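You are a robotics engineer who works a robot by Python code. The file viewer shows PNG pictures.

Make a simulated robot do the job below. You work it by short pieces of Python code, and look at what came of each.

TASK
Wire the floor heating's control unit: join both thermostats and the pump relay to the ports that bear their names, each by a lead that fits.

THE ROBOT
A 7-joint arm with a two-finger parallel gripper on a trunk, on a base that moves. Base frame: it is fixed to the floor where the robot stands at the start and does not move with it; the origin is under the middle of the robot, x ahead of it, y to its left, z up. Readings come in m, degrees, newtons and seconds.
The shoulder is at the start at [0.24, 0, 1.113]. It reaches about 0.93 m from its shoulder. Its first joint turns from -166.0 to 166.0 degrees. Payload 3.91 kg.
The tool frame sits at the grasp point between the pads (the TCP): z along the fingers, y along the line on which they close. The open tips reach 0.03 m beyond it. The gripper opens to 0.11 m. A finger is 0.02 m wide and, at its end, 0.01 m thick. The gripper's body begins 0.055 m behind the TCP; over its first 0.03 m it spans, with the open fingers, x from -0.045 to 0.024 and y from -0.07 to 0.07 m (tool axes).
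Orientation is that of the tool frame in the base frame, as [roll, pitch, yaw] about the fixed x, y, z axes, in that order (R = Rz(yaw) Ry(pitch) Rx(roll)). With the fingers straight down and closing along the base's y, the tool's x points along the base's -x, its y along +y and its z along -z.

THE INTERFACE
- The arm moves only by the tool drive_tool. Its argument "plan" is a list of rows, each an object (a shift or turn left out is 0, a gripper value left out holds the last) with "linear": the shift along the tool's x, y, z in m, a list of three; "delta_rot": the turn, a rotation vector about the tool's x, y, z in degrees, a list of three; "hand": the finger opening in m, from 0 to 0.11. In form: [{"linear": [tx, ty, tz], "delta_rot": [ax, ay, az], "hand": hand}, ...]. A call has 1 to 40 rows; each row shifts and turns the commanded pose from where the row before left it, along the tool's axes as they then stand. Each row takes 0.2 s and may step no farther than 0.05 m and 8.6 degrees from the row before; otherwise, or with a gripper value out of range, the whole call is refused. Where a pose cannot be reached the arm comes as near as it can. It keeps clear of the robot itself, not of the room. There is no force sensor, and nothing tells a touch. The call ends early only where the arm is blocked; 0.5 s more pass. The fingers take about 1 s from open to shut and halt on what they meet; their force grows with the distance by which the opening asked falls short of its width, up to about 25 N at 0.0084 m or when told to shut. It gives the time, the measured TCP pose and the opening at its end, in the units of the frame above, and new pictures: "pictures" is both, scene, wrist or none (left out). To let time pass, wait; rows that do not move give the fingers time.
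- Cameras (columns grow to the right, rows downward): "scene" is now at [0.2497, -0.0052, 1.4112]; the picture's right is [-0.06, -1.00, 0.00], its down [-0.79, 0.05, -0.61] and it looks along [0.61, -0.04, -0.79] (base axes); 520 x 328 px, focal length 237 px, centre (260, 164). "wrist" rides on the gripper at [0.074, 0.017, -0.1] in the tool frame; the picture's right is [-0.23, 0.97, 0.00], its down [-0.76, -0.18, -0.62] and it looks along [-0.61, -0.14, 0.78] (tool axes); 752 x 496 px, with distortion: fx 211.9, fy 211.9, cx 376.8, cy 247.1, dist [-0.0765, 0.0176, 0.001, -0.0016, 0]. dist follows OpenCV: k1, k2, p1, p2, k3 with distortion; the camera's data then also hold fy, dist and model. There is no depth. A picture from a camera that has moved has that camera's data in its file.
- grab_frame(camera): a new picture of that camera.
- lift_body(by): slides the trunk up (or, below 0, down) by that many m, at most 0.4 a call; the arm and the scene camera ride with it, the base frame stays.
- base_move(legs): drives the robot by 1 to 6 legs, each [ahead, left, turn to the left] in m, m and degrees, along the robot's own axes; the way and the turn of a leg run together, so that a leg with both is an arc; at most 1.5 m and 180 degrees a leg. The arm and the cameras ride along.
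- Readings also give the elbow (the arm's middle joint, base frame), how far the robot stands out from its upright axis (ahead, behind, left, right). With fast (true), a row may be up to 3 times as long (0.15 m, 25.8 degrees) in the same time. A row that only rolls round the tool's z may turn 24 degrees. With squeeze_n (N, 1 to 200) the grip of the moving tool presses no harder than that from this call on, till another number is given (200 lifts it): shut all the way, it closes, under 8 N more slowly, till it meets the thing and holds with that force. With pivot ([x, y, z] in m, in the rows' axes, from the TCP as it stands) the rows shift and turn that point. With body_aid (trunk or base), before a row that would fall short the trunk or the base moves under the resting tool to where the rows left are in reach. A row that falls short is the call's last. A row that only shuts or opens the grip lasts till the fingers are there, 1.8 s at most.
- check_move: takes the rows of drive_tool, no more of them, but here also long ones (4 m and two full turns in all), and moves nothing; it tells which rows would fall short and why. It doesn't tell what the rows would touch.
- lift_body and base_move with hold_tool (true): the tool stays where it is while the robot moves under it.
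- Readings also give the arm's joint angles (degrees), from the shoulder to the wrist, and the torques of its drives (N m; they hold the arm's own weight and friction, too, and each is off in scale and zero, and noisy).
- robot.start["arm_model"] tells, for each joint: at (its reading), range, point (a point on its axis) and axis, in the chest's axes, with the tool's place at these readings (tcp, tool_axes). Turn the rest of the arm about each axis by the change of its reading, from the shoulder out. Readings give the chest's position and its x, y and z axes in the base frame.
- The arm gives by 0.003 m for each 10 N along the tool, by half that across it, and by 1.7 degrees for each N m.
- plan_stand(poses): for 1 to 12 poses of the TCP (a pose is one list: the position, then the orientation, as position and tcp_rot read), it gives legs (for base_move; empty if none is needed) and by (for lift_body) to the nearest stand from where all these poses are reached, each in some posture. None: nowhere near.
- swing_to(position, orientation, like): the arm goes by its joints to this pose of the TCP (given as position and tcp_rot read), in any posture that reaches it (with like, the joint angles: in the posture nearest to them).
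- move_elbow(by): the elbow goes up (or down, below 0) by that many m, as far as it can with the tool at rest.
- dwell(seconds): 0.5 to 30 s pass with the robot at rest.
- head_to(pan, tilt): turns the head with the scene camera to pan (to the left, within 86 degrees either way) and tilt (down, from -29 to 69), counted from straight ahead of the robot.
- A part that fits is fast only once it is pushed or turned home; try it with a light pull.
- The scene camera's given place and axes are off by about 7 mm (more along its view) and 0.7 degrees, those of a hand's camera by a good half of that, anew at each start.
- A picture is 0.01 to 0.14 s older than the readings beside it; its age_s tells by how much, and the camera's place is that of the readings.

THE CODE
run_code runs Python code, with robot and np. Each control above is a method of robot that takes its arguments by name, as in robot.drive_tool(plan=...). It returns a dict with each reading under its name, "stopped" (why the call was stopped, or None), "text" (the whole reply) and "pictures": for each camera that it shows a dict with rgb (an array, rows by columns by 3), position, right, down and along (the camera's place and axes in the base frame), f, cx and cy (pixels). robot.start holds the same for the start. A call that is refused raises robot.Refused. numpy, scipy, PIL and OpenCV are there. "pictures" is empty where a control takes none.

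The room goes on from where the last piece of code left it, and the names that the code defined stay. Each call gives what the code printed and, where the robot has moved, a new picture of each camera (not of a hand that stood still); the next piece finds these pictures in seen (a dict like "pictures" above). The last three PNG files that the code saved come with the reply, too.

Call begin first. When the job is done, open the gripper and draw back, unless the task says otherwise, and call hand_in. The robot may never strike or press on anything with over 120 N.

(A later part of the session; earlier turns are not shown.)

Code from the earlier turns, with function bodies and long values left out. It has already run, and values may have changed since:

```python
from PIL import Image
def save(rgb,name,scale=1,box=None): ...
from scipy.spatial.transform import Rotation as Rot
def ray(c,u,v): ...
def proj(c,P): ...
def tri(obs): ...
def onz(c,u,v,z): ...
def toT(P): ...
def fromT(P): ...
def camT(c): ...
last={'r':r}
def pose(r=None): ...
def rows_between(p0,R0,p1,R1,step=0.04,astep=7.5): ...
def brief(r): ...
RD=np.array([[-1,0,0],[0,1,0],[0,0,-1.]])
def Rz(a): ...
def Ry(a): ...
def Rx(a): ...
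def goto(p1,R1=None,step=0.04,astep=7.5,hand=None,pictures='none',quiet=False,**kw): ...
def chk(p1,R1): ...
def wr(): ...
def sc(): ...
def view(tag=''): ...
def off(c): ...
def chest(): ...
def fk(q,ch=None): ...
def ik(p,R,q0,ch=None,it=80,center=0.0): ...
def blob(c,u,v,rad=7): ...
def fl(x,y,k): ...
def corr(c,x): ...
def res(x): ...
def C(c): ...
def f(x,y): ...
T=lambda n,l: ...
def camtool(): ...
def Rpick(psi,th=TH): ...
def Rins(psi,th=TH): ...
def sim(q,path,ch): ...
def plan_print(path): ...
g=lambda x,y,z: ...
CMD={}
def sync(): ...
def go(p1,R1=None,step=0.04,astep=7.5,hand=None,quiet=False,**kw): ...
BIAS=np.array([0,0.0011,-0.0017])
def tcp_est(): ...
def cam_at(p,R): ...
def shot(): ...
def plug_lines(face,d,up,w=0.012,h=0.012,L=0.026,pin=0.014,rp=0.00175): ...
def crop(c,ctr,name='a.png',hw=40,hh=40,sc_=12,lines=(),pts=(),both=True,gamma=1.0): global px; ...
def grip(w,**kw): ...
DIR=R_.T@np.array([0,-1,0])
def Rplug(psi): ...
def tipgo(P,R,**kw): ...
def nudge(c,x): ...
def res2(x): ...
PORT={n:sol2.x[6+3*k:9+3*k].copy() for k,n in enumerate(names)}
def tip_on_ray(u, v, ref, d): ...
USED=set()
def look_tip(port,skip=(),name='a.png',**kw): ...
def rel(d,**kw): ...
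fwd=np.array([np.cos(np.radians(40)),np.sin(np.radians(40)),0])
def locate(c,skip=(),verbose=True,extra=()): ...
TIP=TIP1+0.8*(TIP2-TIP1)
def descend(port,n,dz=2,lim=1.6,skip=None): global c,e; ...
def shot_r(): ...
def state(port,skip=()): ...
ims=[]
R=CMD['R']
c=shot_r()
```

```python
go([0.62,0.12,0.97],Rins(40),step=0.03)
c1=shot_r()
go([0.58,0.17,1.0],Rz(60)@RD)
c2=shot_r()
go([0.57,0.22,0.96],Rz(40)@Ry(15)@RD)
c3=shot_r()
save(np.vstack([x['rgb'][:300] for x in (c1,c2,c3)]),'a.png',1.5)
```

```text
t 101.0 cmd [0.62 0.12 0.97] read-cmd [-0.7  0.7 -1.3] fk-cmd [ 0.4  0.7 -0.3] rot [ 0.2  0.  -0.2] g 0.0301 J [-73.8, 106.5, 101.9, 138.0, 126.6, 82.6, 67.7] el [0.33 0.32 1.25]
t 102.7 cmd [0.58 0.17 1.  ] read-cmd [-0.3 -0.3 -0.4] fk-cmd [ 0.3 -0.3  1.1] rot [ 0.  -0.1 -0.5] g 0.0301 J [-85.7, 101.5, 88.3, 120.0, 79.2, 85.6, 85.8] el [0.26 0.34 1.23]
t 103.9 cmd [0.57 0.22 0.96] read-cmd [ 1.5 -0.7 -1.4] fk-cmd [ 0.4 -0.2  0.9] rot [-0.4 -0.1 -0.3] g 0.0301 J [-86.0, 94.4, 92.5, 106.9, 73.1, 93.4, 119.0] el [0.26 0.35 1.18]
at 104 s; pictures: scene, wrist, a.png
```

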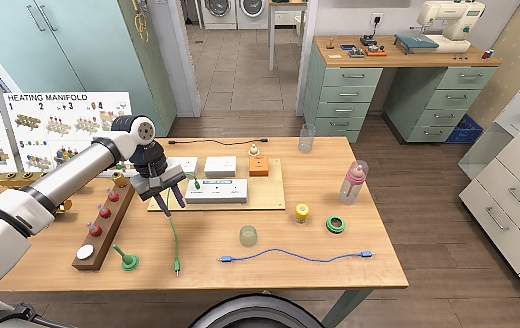

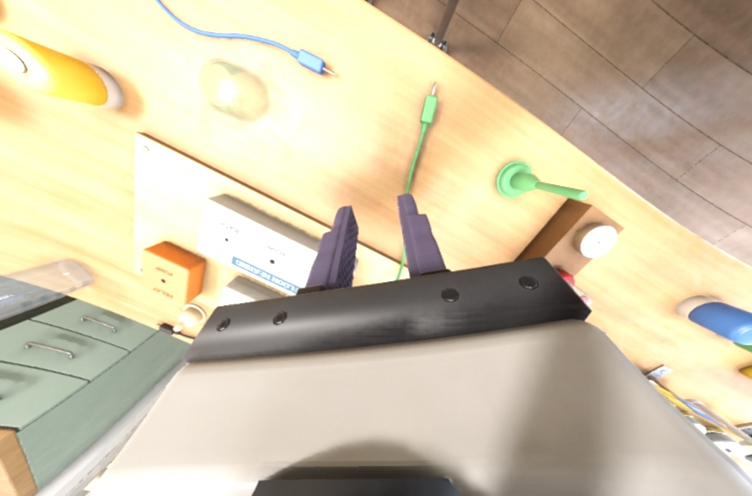

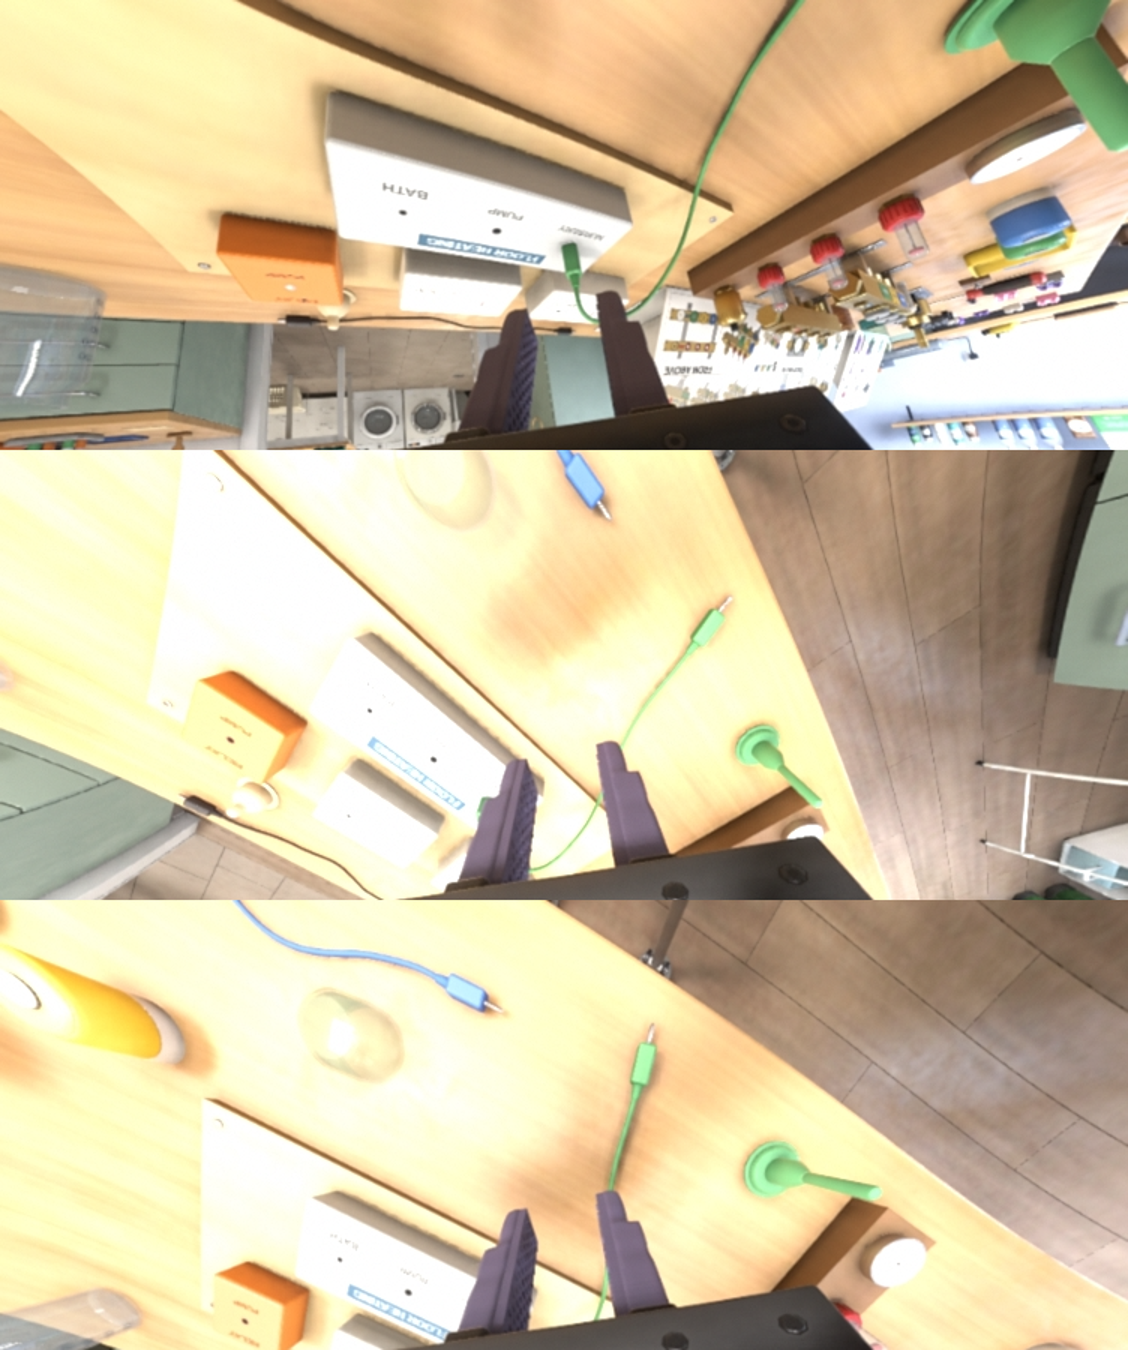

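```python
f=lambda x,y,k:(x/1.5-0.17,(y-450*k)/1.5-0.17)
T('tip',[(c2,*f(732,597,1)),(c3,*f(653,1024,2))])
T('relief',[(c2,*f(688,654,1)),(c3,*f(635,1098,2))])
print(onz(c3,*f(653,1024,2),0.8065),onz(c3,*f(635,1098,2),0.8065),onz(c2,*f(732,597,1),0.8065),onz(c2,*f(688,654,1),0.8065))
o1=crop(c3,(428,108),hw=25,hh=35,sc_=12,name=None);print(px(0,0)); o2=crop(c2,(473,117),hw=25,hh=35,sc_=12,name=None);print(px(0,0))
Image.fromarray(np.hstack([o1,o2])).save('a.png')
q=np.array(last['r']['joint angles']); qf=q+[0,0,0,0,-180,-2*q[5],-180]
path=[('above',[0.49,0.21,0.90],Rpick(15,47)),('pick',[0.485,0.21,0.83],Rpick(15,47)),('up',[0.52,0.21,0.92],Rpick(15,30)),('mid',[0.66,0.12,0.98],Rpick(20,0)),('ins',[0.80,0.10,0.90],Rins(20,47))]
sim(q,path,chest()); sim(qf,path,chest())
```

```text
tip [0.4431 0.2108 0.8113] [array([-0.6,  0.4]), array([ 0.4, -0.6])]
relief [0.4897 0.2243 0.81  ] [array([ 0., -0.]), array([-0.,  0.])]
[0.4422 0.2109 0.8065] [0.4892 0.2246 0.8065] [0.441  0.2125 0.8065] [0.4892 0.2256 0.8065]
(402.5, 72.5)
(447.5, 81.5)
   above [-78.  95. 111. 100.  61. 107. 144.] err 0.0 elbow [0.31 0.34 1.17] wrist [0.63 0.25 1.04]
   pick [-76.  89. 117.  97.  67. 103. 146.] err 0.0 elbow [0.32 0.34 1.13] wrist [0.63 0.25 0.97]
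   up [-82.  97. 103. 107.  68.  99. 142.] err 0.0 elbow [0.29 0.35 1.19] wrist [0.62 0.24 1.1 ]
   mid [-70.  98.  91. 108.  82.  87. 121.] err 0.0 elbow [0.36 0.32 1.2 ] wrist [0.66 0.12 1.18]
   ins [-60.  89. 104. 107. 139.  66.  96.] err 0.0 elbow [0.41 0.29 1.14] wrist [0.67 0.05 1.05]
   above [ -77.   96.  112.  100. -120. -106.  -35.] err 0.0 elbow [0.31 0.34 1.18] wrist [0.63 0.25 1.04]
   pick [ -76.   90.  117.   97. -114. -102.  -34.] err 0.0 elbow [0.32 0.34 1.14] wrist [0.63 0.25 0.97]
   up [ -82.   98.  104.  107. -112.  -98.  -38.] err 0.0 elbow [0.29 0.35 1.19] wrist [0.62 0.24 1.1 ]
   mid [-70.  97.  90. 108. -97. -88. -59.] err 0.0 elbow [0.36 0.32 1.19] wrist [0.66 0.12 1.18]
   ins [-62.  80.  98. 107. -37. -71. -76.] err 0.0 elbow [0.4  0.29 1.08] wrist [0.67 0.05 1.05]
at 104 s; pictures: a.png
```

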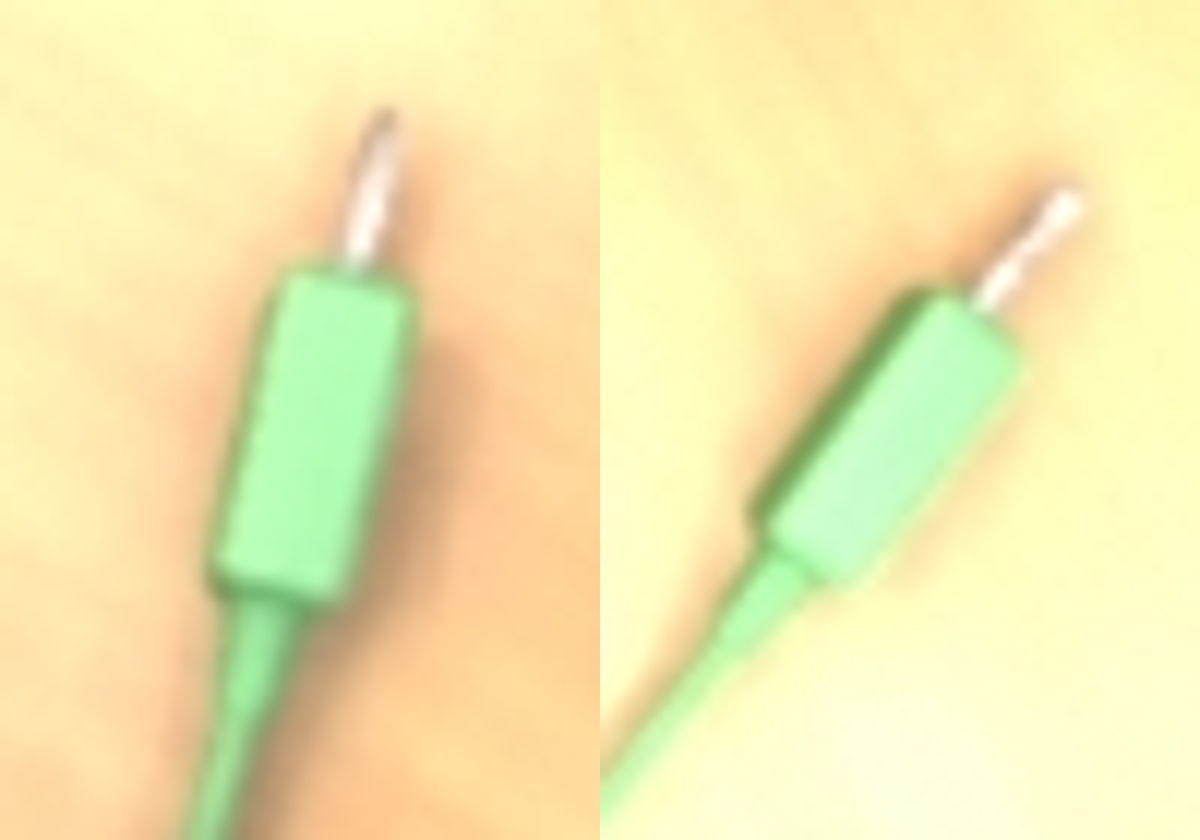

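```python
ZT=0.8007; ZA=0.8072
CORNER=np.array([-0.01,0,0.03])
def grasp_pose(tip,rear,th,pin=0.014,back=0.0172,clear=0.0009,zt=None):
    d=np.array(tip)-rear; d[2]=0; d/=np.linalg.norm(d)
    psi=np.degrees(np.arctan2(-d[1],-d[0])); R=Rpick(psi,th)
    cn=np.array(tip)-(pin+back)*d; cn[2]=(zt or ZT)+clear
    return cn-R@CORNER,R,d,psi
tip=onz(c3,*f(653,1024,2),ZA); rear=onz(c3,*f(635,1098,2),ZA)
G,RG,dW,psi=grasp_pose(tip,rear,48); print(G,psi)
go(G+[0.02,0.005,0.09]-BIAS,Rpick(psi,35))
go(G+[0,0,0.035]-BIAS,RG,step=0.02)
c=shot(); crop(c,proj(c,tip-0.025*dW),hw=35,hh=45,sc_=10,lines=plug_lines(tip-0.014*dW,dW,[0,0,1],w=0.013,h=0.013));print(px(0,0))
save(sc()['rgb'],'b.png',5,(100,100,300,300))
```

```text
[0.4874 0.224  0.8291] 16.2570638267199
t 105.3 cmd [0.5074 0.2279 0.9208] read-cmd [ 1.   1.  -1.1] fk-cmd [ 0.5  0.7 -3.3] rot [ 0.1 -0.1 -0.1] g 0.0301 J [-82.4, 96.8, 105.5, 103.5, 66.6, 101.9, 144.3] el [0.29 0.35 1.19]
t 106.5 cmd [0.4874 0.2229 0.8658] read-cmd [-0.7  0.5 -2.6] fk-cmd [-0.1  0.1  0.3] rot [ 0.  -0.3 -0.3] g 0.0301 J [-76.7, 93.9, 116.0, 96.7, 62.5, 104.0, 147.5] el [0.32 0.34 1.16]
(347.5, 180.5)
at 107 s; pictures: scene, wrist, a.png, b.png
```

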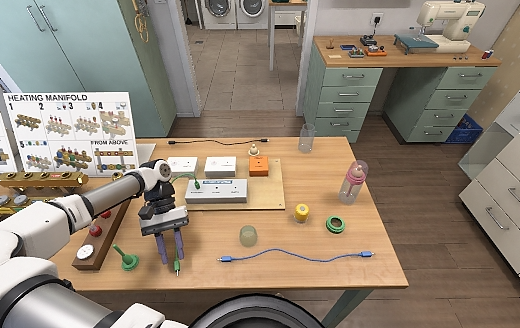

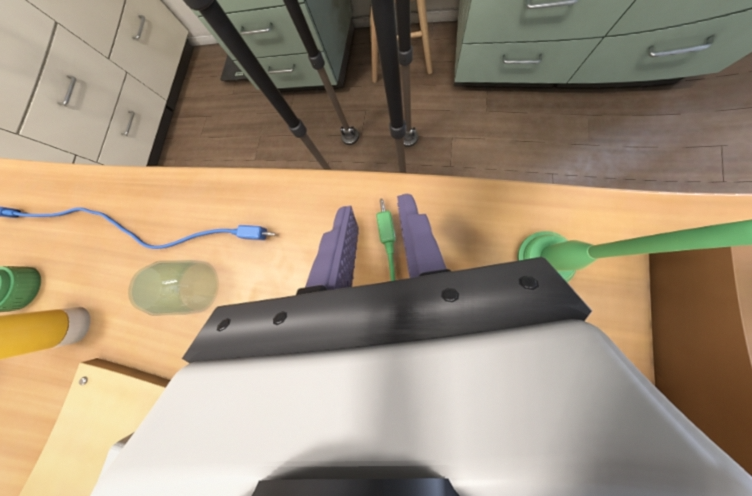

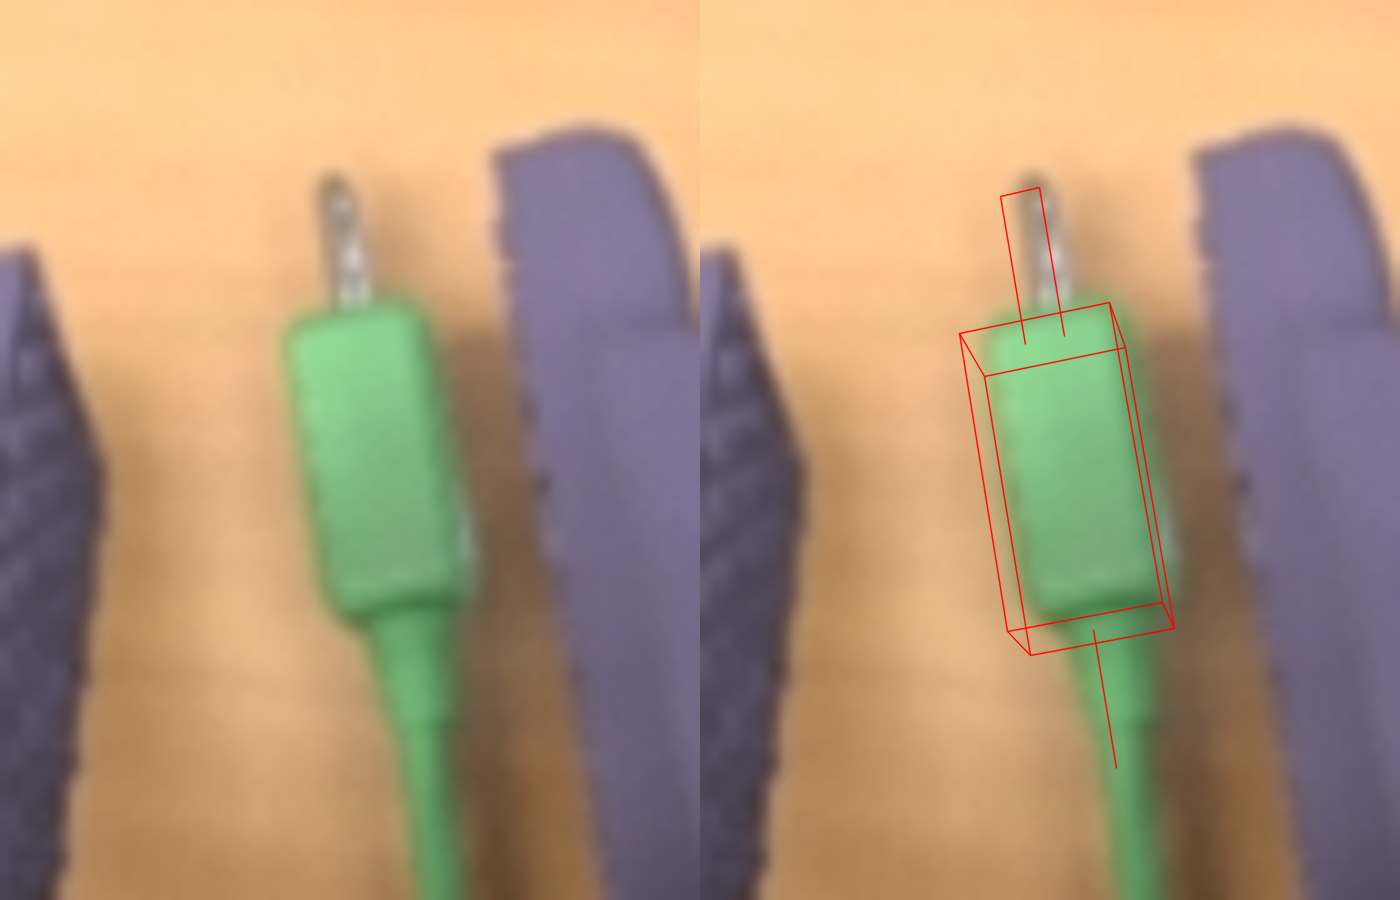

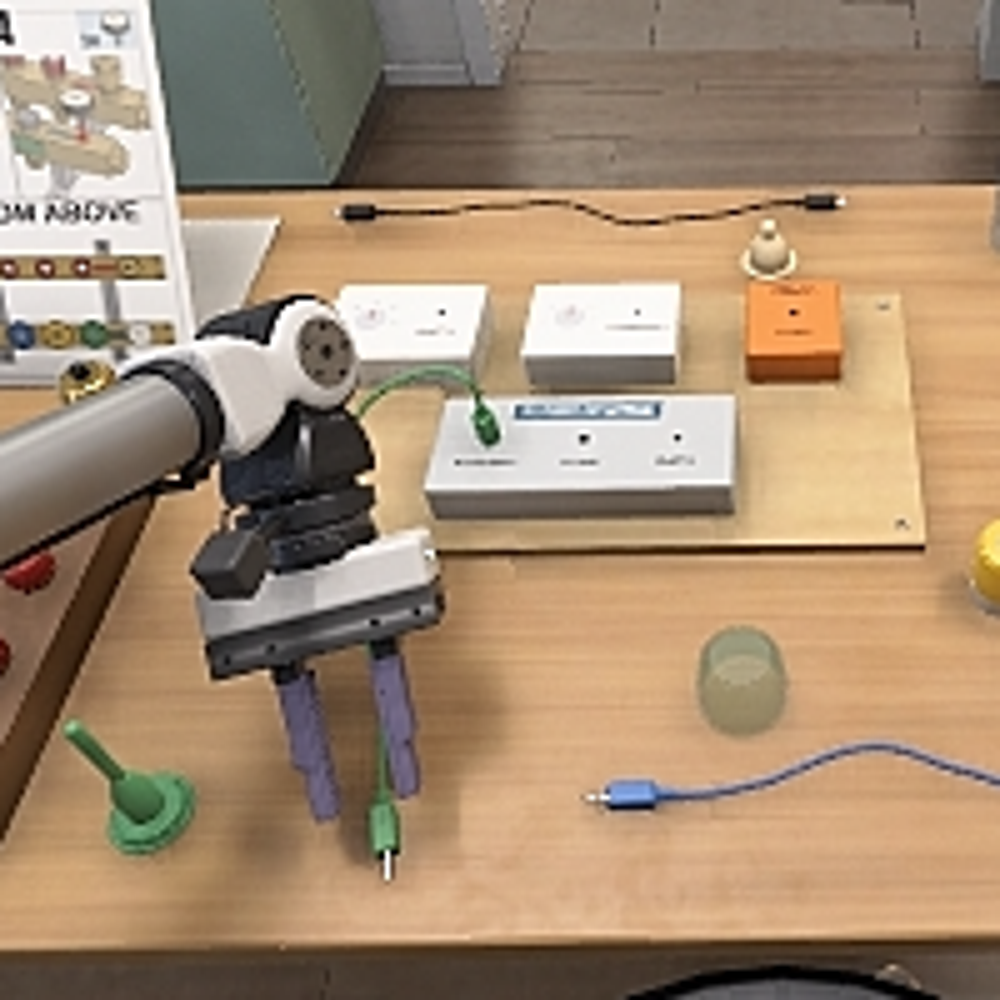

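```python
c4=c
ta=[(c2,447.5+(1082-600)/12,81.5+183/12),(c3,402.5+390/12,72.5+107/12),(c4,347.5+33.1,180.5+17.2)]
ra=[(c2,447.5+(733-600)/12,81.5+648/12),(c3,402.5+245/12,72.5+712/12),(c4,347.5+42.8,180.5+72.2)]
T('tip',ta);T('rear',ra)
print(onz(*ta[2],ZA),onz(*ra[2],ZA),np.linalg.norm(onz(*ta[2],ZA)-onz(*ra[2],ZA)))
go(G+[-0.035,-0.01,0.03]-BIAS,RG,step=0.02); c5=shot()
o1=crop(c5,proj(c5,tip-0.02*dW),hw=30,hh=40,sc_=10,name=None);print(px(0,0))
go(G+[0.03,0.009,0.03]-BIAS,RG,step=0.02); c6=shot()
o2=crop(c6,proj(c6,tip-0.025*dW),hw=30,hh=40,sc_=10,name=None);print(px(0,0))
Image.fromarray(np.hstack([o1,o2])).save('a.png')
```

```text
tip [0.4408 0.211  0.8065] [array([-0.3, -0.1]), array([ 1. , -0.2]), array([-0.6,  0.5])]
rear [0.4887 0.2253 0.8056] [array([-0.1, -0.3]), array([0.9, 0. ]), array([-0.6,  0.5])]
[0.4406 0.2117 0.8072] [0.4884 0.2259 0.8072] 0.049921058826995254
t 107.5 cmd [0.4524 0.2129 0.8608] read-cmd [ 0.6  0.7 -1.8] fk-cmd [0.2 0.8 0.5] rot [ 0.  -0.4 -0.1] g 0.0301 J [-81.0, 94.4, 117.0, 103.8, 63.7, 101.7, 145.2] el [0.29 0.35 1.16]
(358.5, 220.5)
t 108.7 cmd [0.5174 0.2319 0.8608] read-cmd [ 0.5  3.  -1.1] fk-cmd [ 0.1  0.5 11.8] rot [-0.  -0.4 -0. ] g 0.0301 J [-72.5, 94.5, 116.2, 90.0, 60.8, 105.4, 150.4] el [0.34 0.33 1.15]
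(346.5, 149.5)
at 109 s; pictures: scene, wrist, a.png
```

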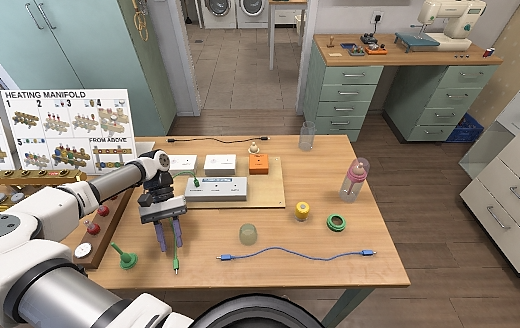

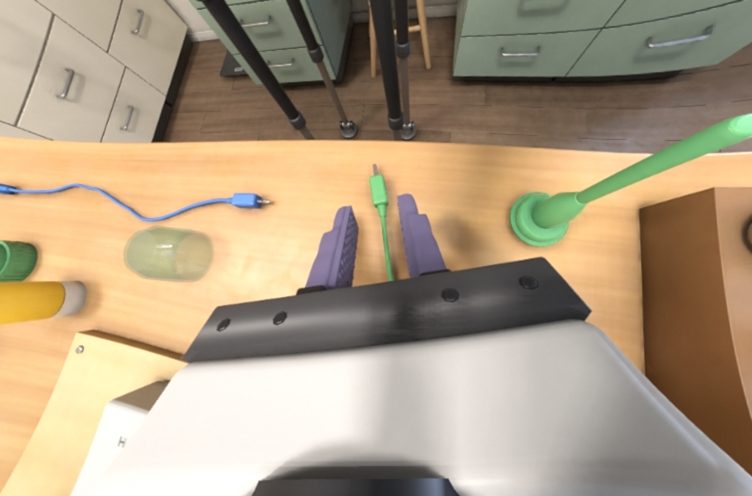

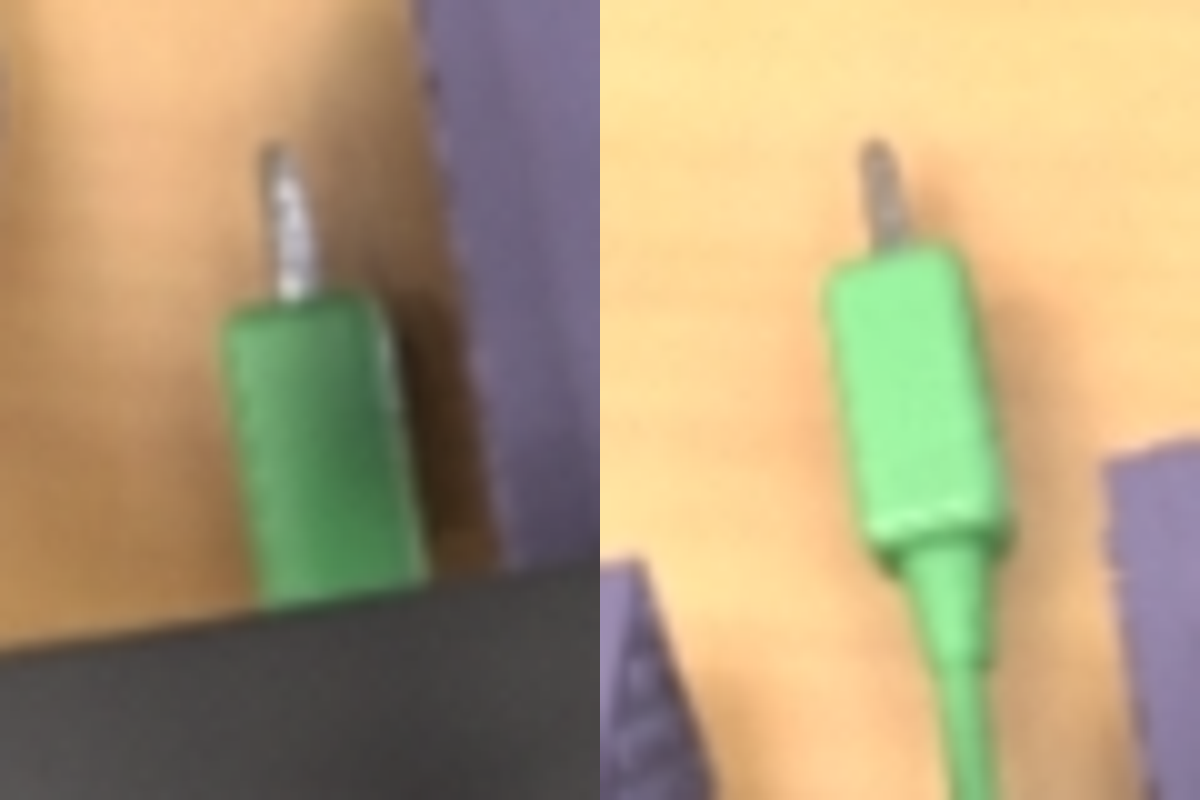

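```python
SIG=np.array([0.45,0.45,0.45,0.35,0.09,0.12,0.05])
def tq(): return np.array(last['r']['joint torques'])
def force(t0,pt_tool):
    p,R,pts,axs=fk(last['r']['joint angles']); P=p+R@pt_tool
    J=np.cross(axs,P-pts)  # 7x3
    F=np.linalg.lstsq(J/SIG[:,None],-(tq()-t0)/SIG,rcond=None)[0]
    jz=J[:,2]/SIG; fz=jz@(-(tq()-t0)/SIG)/(jz@jz)
    return F,fz
def touch(pt_tool,n=9,dz=1.0,thr=2.2):
    ts=[tq()]; out=[]
    for k in range(n):
        rel([0,0,-dz]); F,fz=force(np.mean(ts,0),pt_tool); out.append((CMD['p'][2],fz))
        print('  z %.4f'%CMD['p'][2],'F',F.round(1),'fz %.1f'%fz,'read-cmd',((pose()[0]-CMD['p'])*1000).round(1))
        if fz>thr: return CMD['p'][2]+fz/2000.
        if fz<0.6: ts.append(tq())
    return None
tip=np.array([0.4407,0.2115,ZA]); rear=np.array([0.4885,0.2257,ZA])
G,RG,dW,psi=grasp_pose(tip,rear,48); print(G,psi)
go(G+[0,0,0.02]-BIAS,RG,step=0.02,hand=0.026)
go(G+[0,0,0.004]-BIAS,RG,step=0.01)
zc=touch(CORNER); print(zc)
```

```text
[0.4856 0.2248 0.8291] 16.545164522210175
t 109.6 cmd [0.4856 0.2237 0.8508] read-cmd [-0.2  2.4 -0.4] fk-cmd [0.1 1.6 2. ] rot [ 0.2 -0.2 -0.3] g 0.0259 J [-76.1, 93.7, 118.0, 95.8, 62.8, 102.3, 148.4] el [0.32 0.34 1.16]
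t 110.5 cmd [0.4856 0.2237 0.8348] read-cmd [1.7 0.7 0.8] fk-cmd [0.6 1.8 1.7] rot [ 0.1  0.  -0.2] g 0.0259 J [-75.4, 92.1, 119.1, 94.4, 64.1, 101.6, 148.8] el [0.32 0.34 1.15]
  z 0.8338 F [-0.2  0.1 -0. ] fz -0.0 read-cmd [ 0.8  1.3 -0.9]
  z 0.8328 F [-0.4  0.  -0.3] fz -0.2 read-cmd [ 0.9  2.2 -0.3]
  z 0.8318 F [ 0.3  0.1 -0.7] fz -0.9 read-cmd [0.8 2.2 0.6]
  z 0.8308 F [ 0.  -0.  -0.1] fz -0.1 read-cmd [ 0.5  0.7 -1.2]
  z 0.8298 F [ 0.3 -0.  -0.1] fz -0.2 read-cmd [ 0.5  0.8 -0.2]
  z 0.8288 F [0.7 0.1 0.7] fz 0.3 read-cmd [-1.   1.5  0.6]
  z 0.8278 F [0.  0.3 0.7] fz 0.6 read-cmd [ 0.4  0.4 -0.5]
  z 0.8268 F [-0.  -0.4  3.6] fz 3.7 read-cmd [0.4 0.4 0.5]
0.8286584779961276
at 114 s; pictures: scene, wrist
```

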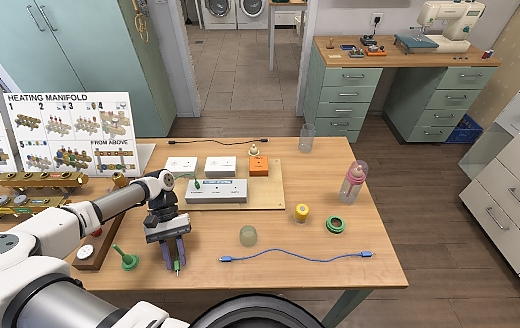

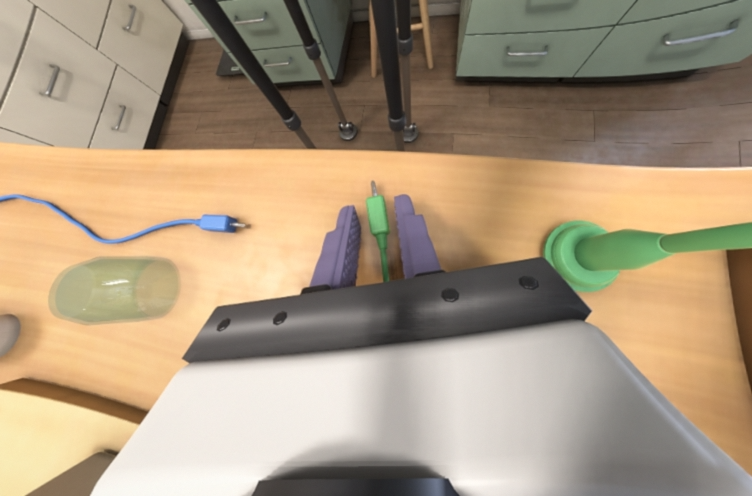

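```python
BIAS=np.array([0.0004,0.0012,-0.0003])
go([CMD['p'][0]-0.001*0.96,CMD['p'][1]-0.0003,0.8292],quiet=True)
r=grip(0.0); r=robot.drive_tool(plan=[{},{}],pictures='none'); last['r']=r
c=shot(); crop(c,(376,205),hw=30,hh=40,sc_=12);print(px(0,0))
```

```text
grip 0.012 None
(345.5, 164.5)
at 116 s; pictures: scene, wrist, a.png
```

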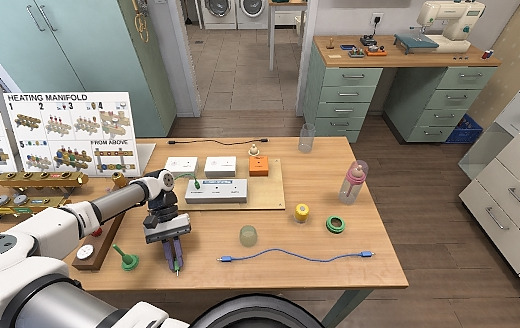

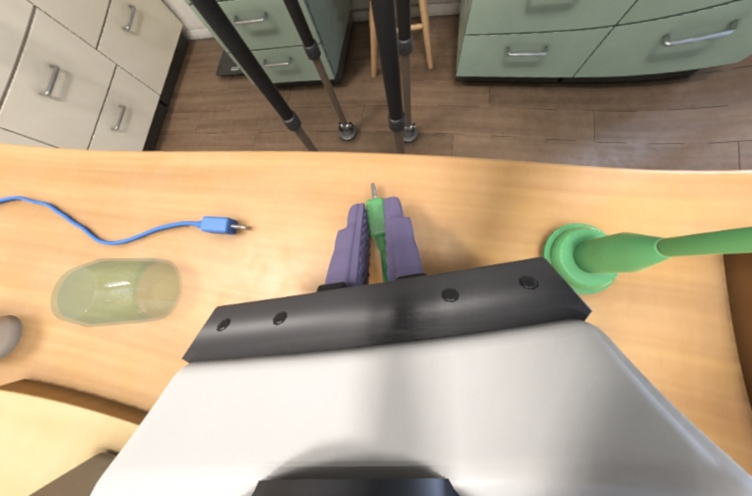

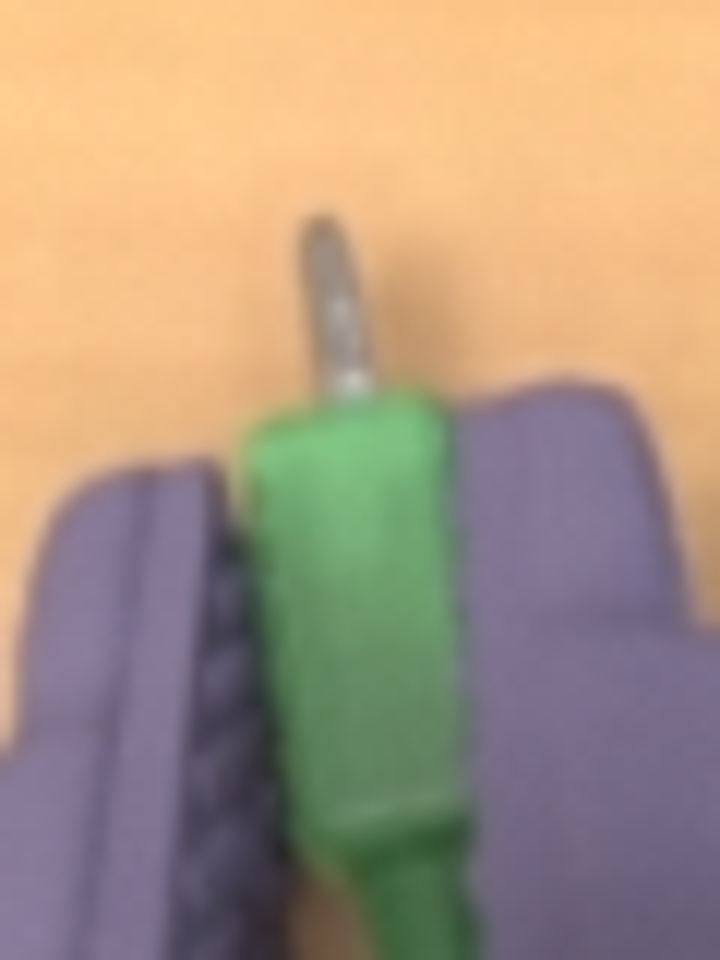

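```python
def set_tip(u,v,th,h=0.0060):
    global TIP,DIR,THH
    t=np.radians(th); DIR=np.array([np.cos(t),0,np.sin(t)]); up=np.array([np.sin(t),0,-np.cos(t)]); THH=th
    TIP=tip_on_ray(u,v,CORNER+h*up,DIR); print('TIP',TIP,'ahead of finger',(TIP-[0.01,0,0.03])@DIR)
def Rplug(psi):
    R=Rins(psi,THH); d=R@DIR; ax=np.cross(d,[0,0,-1]); return Rot.from_rotvec(ax).as_matrix()@R
set_tip(372.2,182.25,48)
RI=Rplug(30)
path=[('up',CMD['p']+[0.005,0,0.04],RG),('1',[0.53,0.20,0.94],Rpick(18,28)),('2',[0.62,0.10,1.0],Rpick(25,0)),('3',[0.74,0.06,0.99],Rpick(30,-30)),('4',PORT['tN']+[0,0,0.04]-RI@TIP,RI)]
plan_print(path)
for nm,P,R in path[:3]: go(P,R,step=0.025,astep=6)
save(sc()['rgb'],'b.png',5,(100,100,300,300))
```

```text
TIP [ 0.0154 -0.0002  0.0492] ahead of finger 0.017868754157974887
   up [-77.  93. 114.  96.  63. 106. 147.] err 0.0 elbow [0.31 0.34 1.16] wrist [0.64 0.27 1.01]
   1 [-82.  98. 101. 107.  66.  98. 138.] err 0.0 elbow [0.29 0.35 1.2 ] wrist [0.62 0.23 1.12]
   2 [-73. 100.  88. 117.  80.  87. 111.] err 0.0 elbow [0.34 0.33 1.22] wrist [0.62 0.1  1.2 ]
   3 [-59.  99.  93. 114. 113.  82.  91.] err 0.0 elbow [0.42 0.28 1.21] wrist [0.65 0.01 1.17]
   4 [-55.  95. 103. 105. 132.  73.  88.] err 0.0 elbow [0.44 0.27 1.17] wrist [0.69 0.03 1.09]
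t 116.6 cmd [0.4896 0.2234 0.8692] read-cmd [-0.8  0.1 -0.3] fk-cmd [-0.6 -0.1  1.5] rot [ 0.  -0.1 -0.1] g 0.012 J [-76.3, 95.0, 116.4, 96.6, 61.4, 103.6, 147.6] el [0.32 0.34 1.17]
t 118.0 cmd [0.53 0.2  0.94] read-cmd [-0.1  0.9  2.4] fk-cmd [-0.5  0.1  5.1] rot [ 0.1 -0.3 -0.5] g 0.012 J [-80.9, 103.9, 104.6, 107.8, 62.6, 93.4, 140.6] el [0.29 0.34 1.23]
t 119.7 cmd [0.62 0.1  1.  ] read-cmd [1.3 1.  0.4] fk-cmd [1.7 0.3 3.5] rot [ 0.1 -0.2 -0.4] g 0.012 J [-73.2, 108.5, 92.9, 116.7, 74.7, 79.3, 113.1] el [0.33 0.32 1.26]
at 120 s; pictures: scene, wrist, b.png
```

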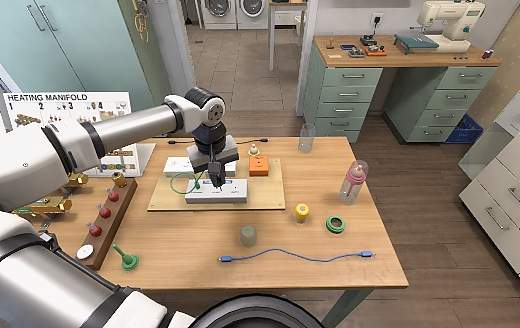

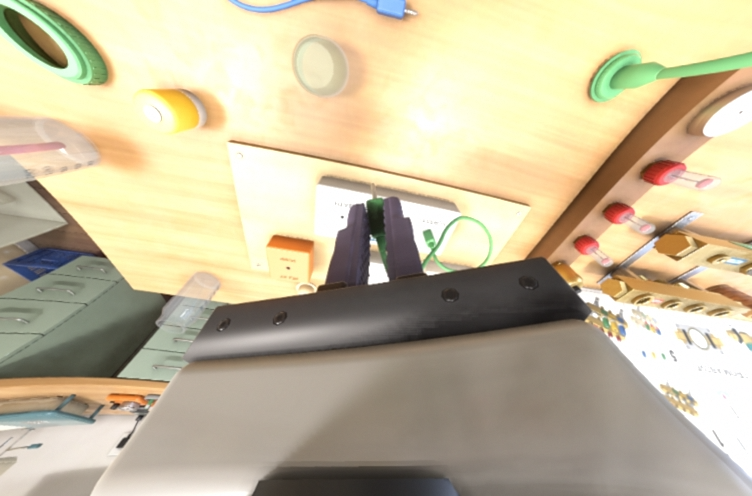

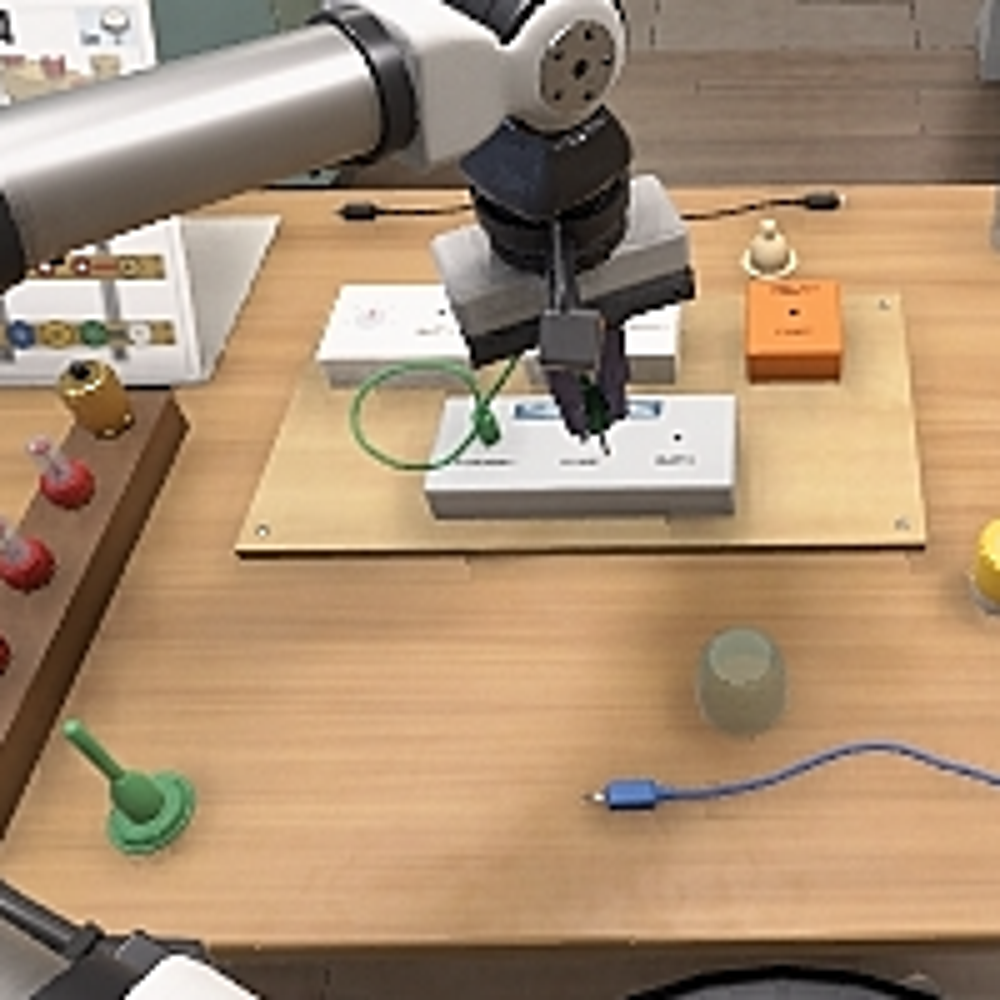

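```python
for nm,P,R in path[3:]: go(P,R,step=0.02,astep=5)
save(sc()['rgb'],'b.png',5,(100,100,300,300))
tipgo(PORT['tN']+[0,0,0.008],RI,step=0.01)
c,e=look_tip('tN')
```

```text
t 121.7 cmd [0.74 0.06 0.99] read-cmd [-0.1 -0.7 -0.7] fk-cmd [ 0.2 -1.1  3.8] rot [ 0.2 -0.3 -0.2] g 0.012 J [-57.6, 108.4, 99.7, 113.9, 108.2, 73.0, 87.5] el [0.41 0.27 1.26]
t 123.0 cmd [0.8071 0.0948 0.9346] read-cmd [-0.4  1.   0. ] fk-cmd [-0.6 -0.2  4.6] rot [-0.1  0.  -0.1] g 0.012 J [-53.0, 102.7, 109.5, 105.2, 127.7, 66.7, 82.6] el [0.44 0.26 1.22]
t 124.3 cmd [0.8067 0.0936 0.9029] read-cmd [ 0.6 -0.4  1.2] fk-cmd [-0.2 -0.1  2. ] rot [-0.1  0.  -0.1] g 0.012 J [-52.1, 98.9, 111.7, 104.0, 132.0, 66.5, 81.0] el [0.45 0.26 1.2 ]
  landmarks ['tB', 'tN', 'tP'] res [ 0.09  0.06 -0.11 -0.05  0.03  0.01] shift [-0.1 -1.7  1. ] [ 0.25 -0.01  0.25]
tip-port mm [-0.13 -1.5   8.98] dir [-0.001  0.002 -1.   ]
at 124 s; pictures: scene, wrist, b.png, a.png
```

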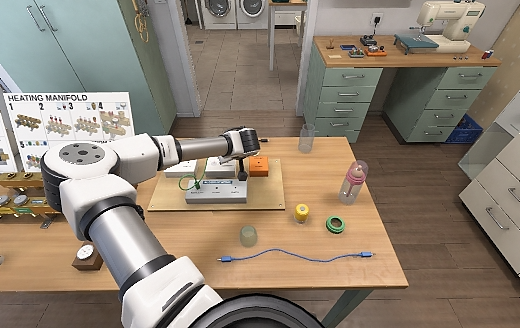

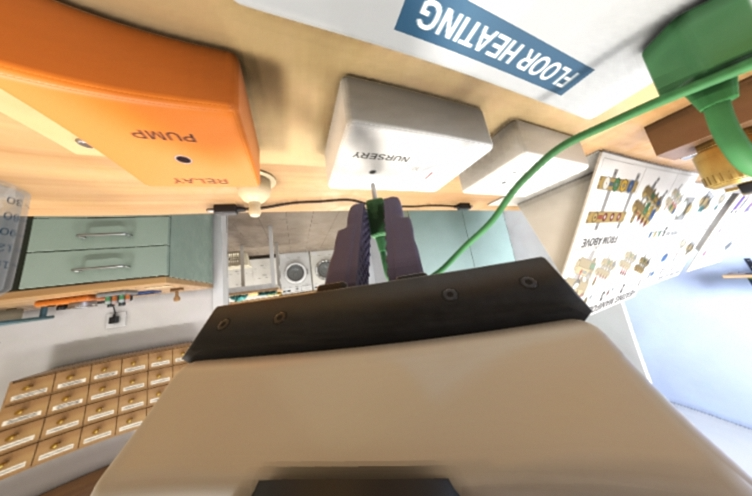

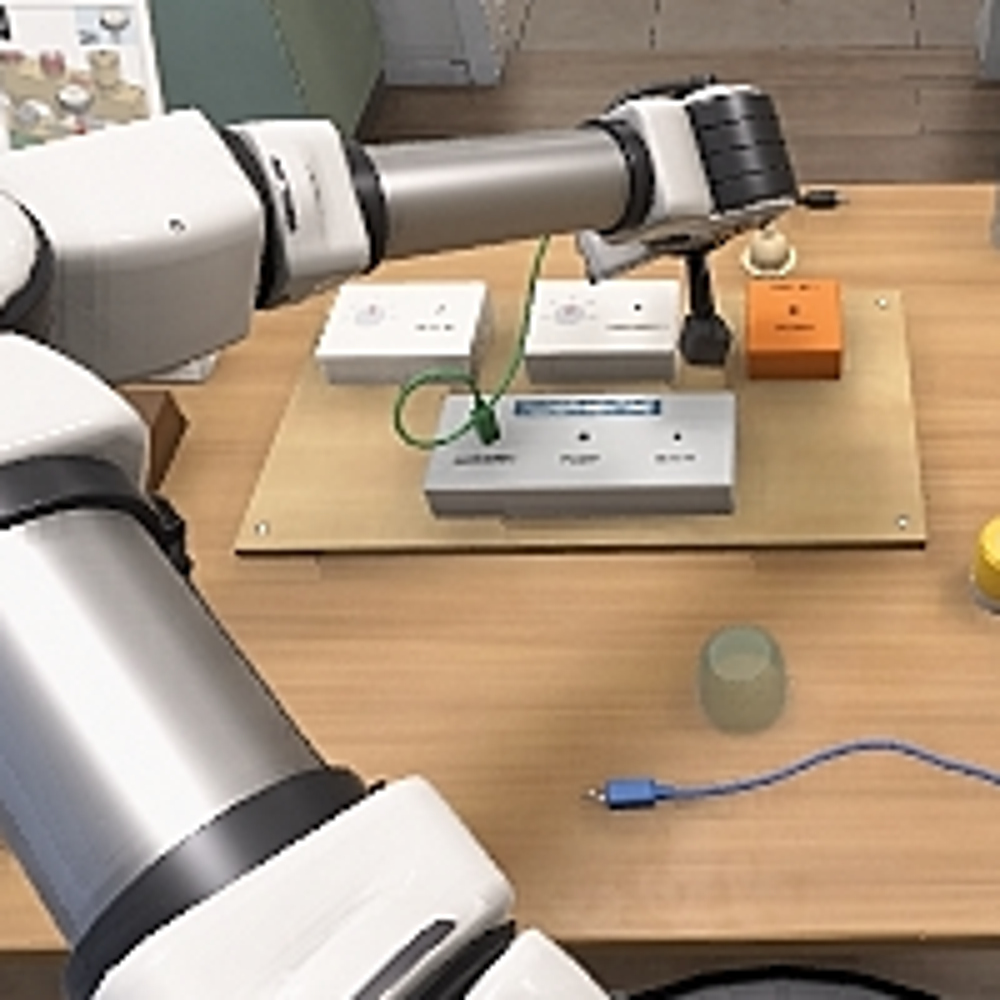

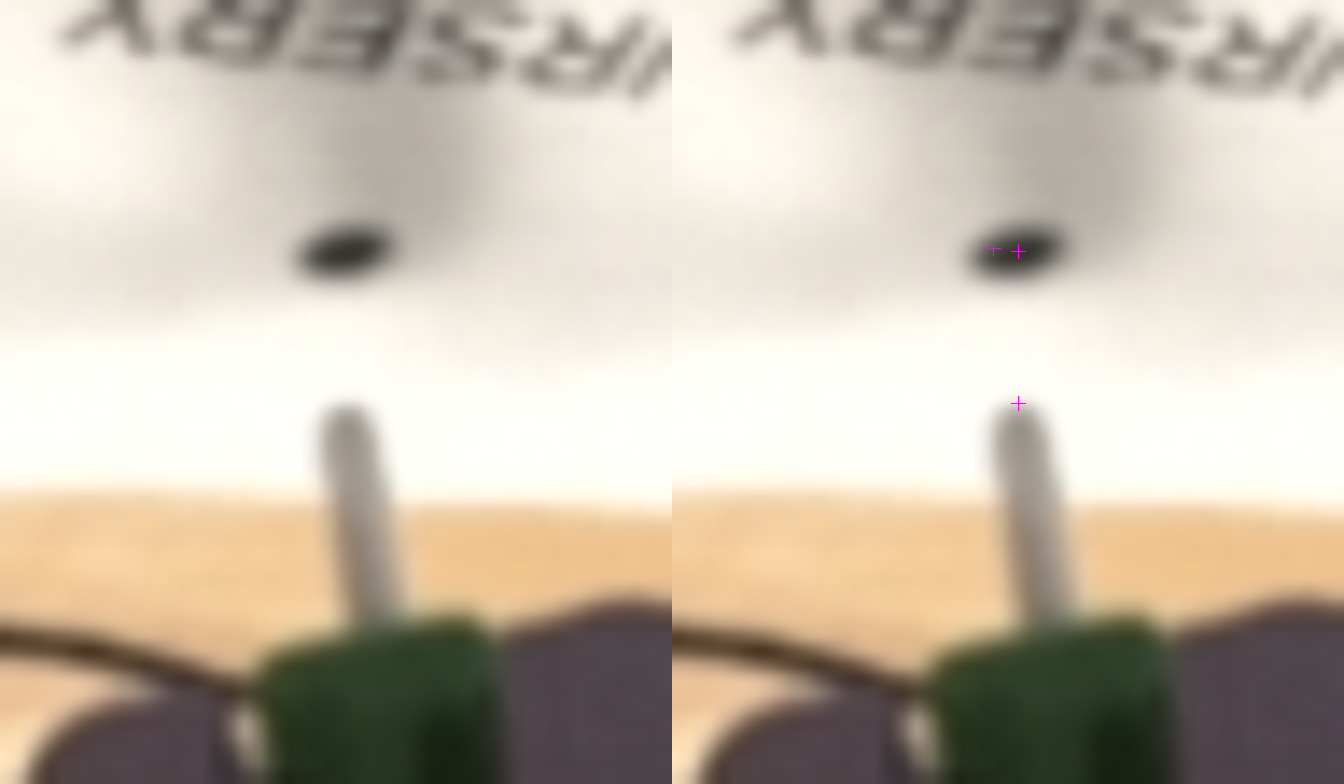

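```python
def align(port,h=4.0,n=3):
    global c,e
    for k in range(n):
        c=locate(shot_r(),verbose=False); p,R=c['tcp']; e=(p+R@TIP-PORT[port])*1000
        print('  align',e.round(2),[m for m,_ in c['ob']])
        if np.hypot(*e[:2])<0.3 and abs(e[2]-h)<0.8: break
        rel([-e[0],-e[1],h-e[2]])
    return e
def push(port,steps,fmax=4.0,t0=None):
    global c,e,T0,Z0
    ims=[]
    for dz in steps:
        rel([0,0,-dz]); F,fz=force(T0,TIP)
        c=shot_r(); ims.append(crop(c,(373,188),name=None,hw=14,hh=22,sc_=10,gamma=0.8))
        print('  cmd depth %.1f'%((Z0-CMD['p'][2])*1000),'read depth %.1f'%((ZR0-pose()[0][2])*1000),'F',F.round(1),'fz %.1f'%fz,'read-cmd',((pose()[0]-CMD['p'])*1000).round(1))
        if fz>fmax: print('  limit'); break
    Image.fromarray(np.hstack(ims[-6:])).save('a.png')
def zero(port,h):
    # at height h mm above the port: take the free torques and the reference heights
    global T0,Z0,ZR0
    ts=[tq()];zs=[pose()[0][2]-CMD['p'][2]]
    for k in range(2):
        rel([0,0,-1.0]); ts.append(tq()); zs.append(pose()[0][2]-CMD['p'][2])
    T0=np.mean(ts,0); Z0=CMD['p'][2]-(h-2)/1000; ZR0=Z0+np.mean(zs)
e=align('tN'); zero('tN',e[2]); push('tN',[1.5,1.5,1.5,1.5,1.5],fmax=3.5)
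```

```text
align [-0.76 -1.82  9.35] ['tB', 'tN', 'tP']
  align [-0.9   0.19  3.09] ['tB', 'tN', 'tP']
  align [-0.25  0.13  4.24] ['tB', 'tN', 'tP']
  cmd depth -0.7 read depth 1.7 F [ 0.4  0.  -0.4] fz -0.0 read-cmd [-1.6  0.2 -1.8]
  cmd depth 0.8 read depth 2.7 F [ 0.4  0.1 -0.5] fz -0.2 read-cmd [-0.9  0.2 -1.3]
  cmd depth 2.3 read depth 2.1 F [-1.2 -0.4  1.1] fz -0.0 read-cmd [-0.5 -0.5  0.8]
  cmd depth 3.8 read depth 3.6 F [ 0.4 -0.2  1.2] fz 1.4 read-cmd [-1.8 -1.2  0.8]
  cmd depth 5.3 read depth 5.7 F [0.5 0.  3.1] fz 3.5 read-cmd [-0.8 -0.1  0.2]
  limit
at 129 s; pictures: scene, wrist, a.png
```

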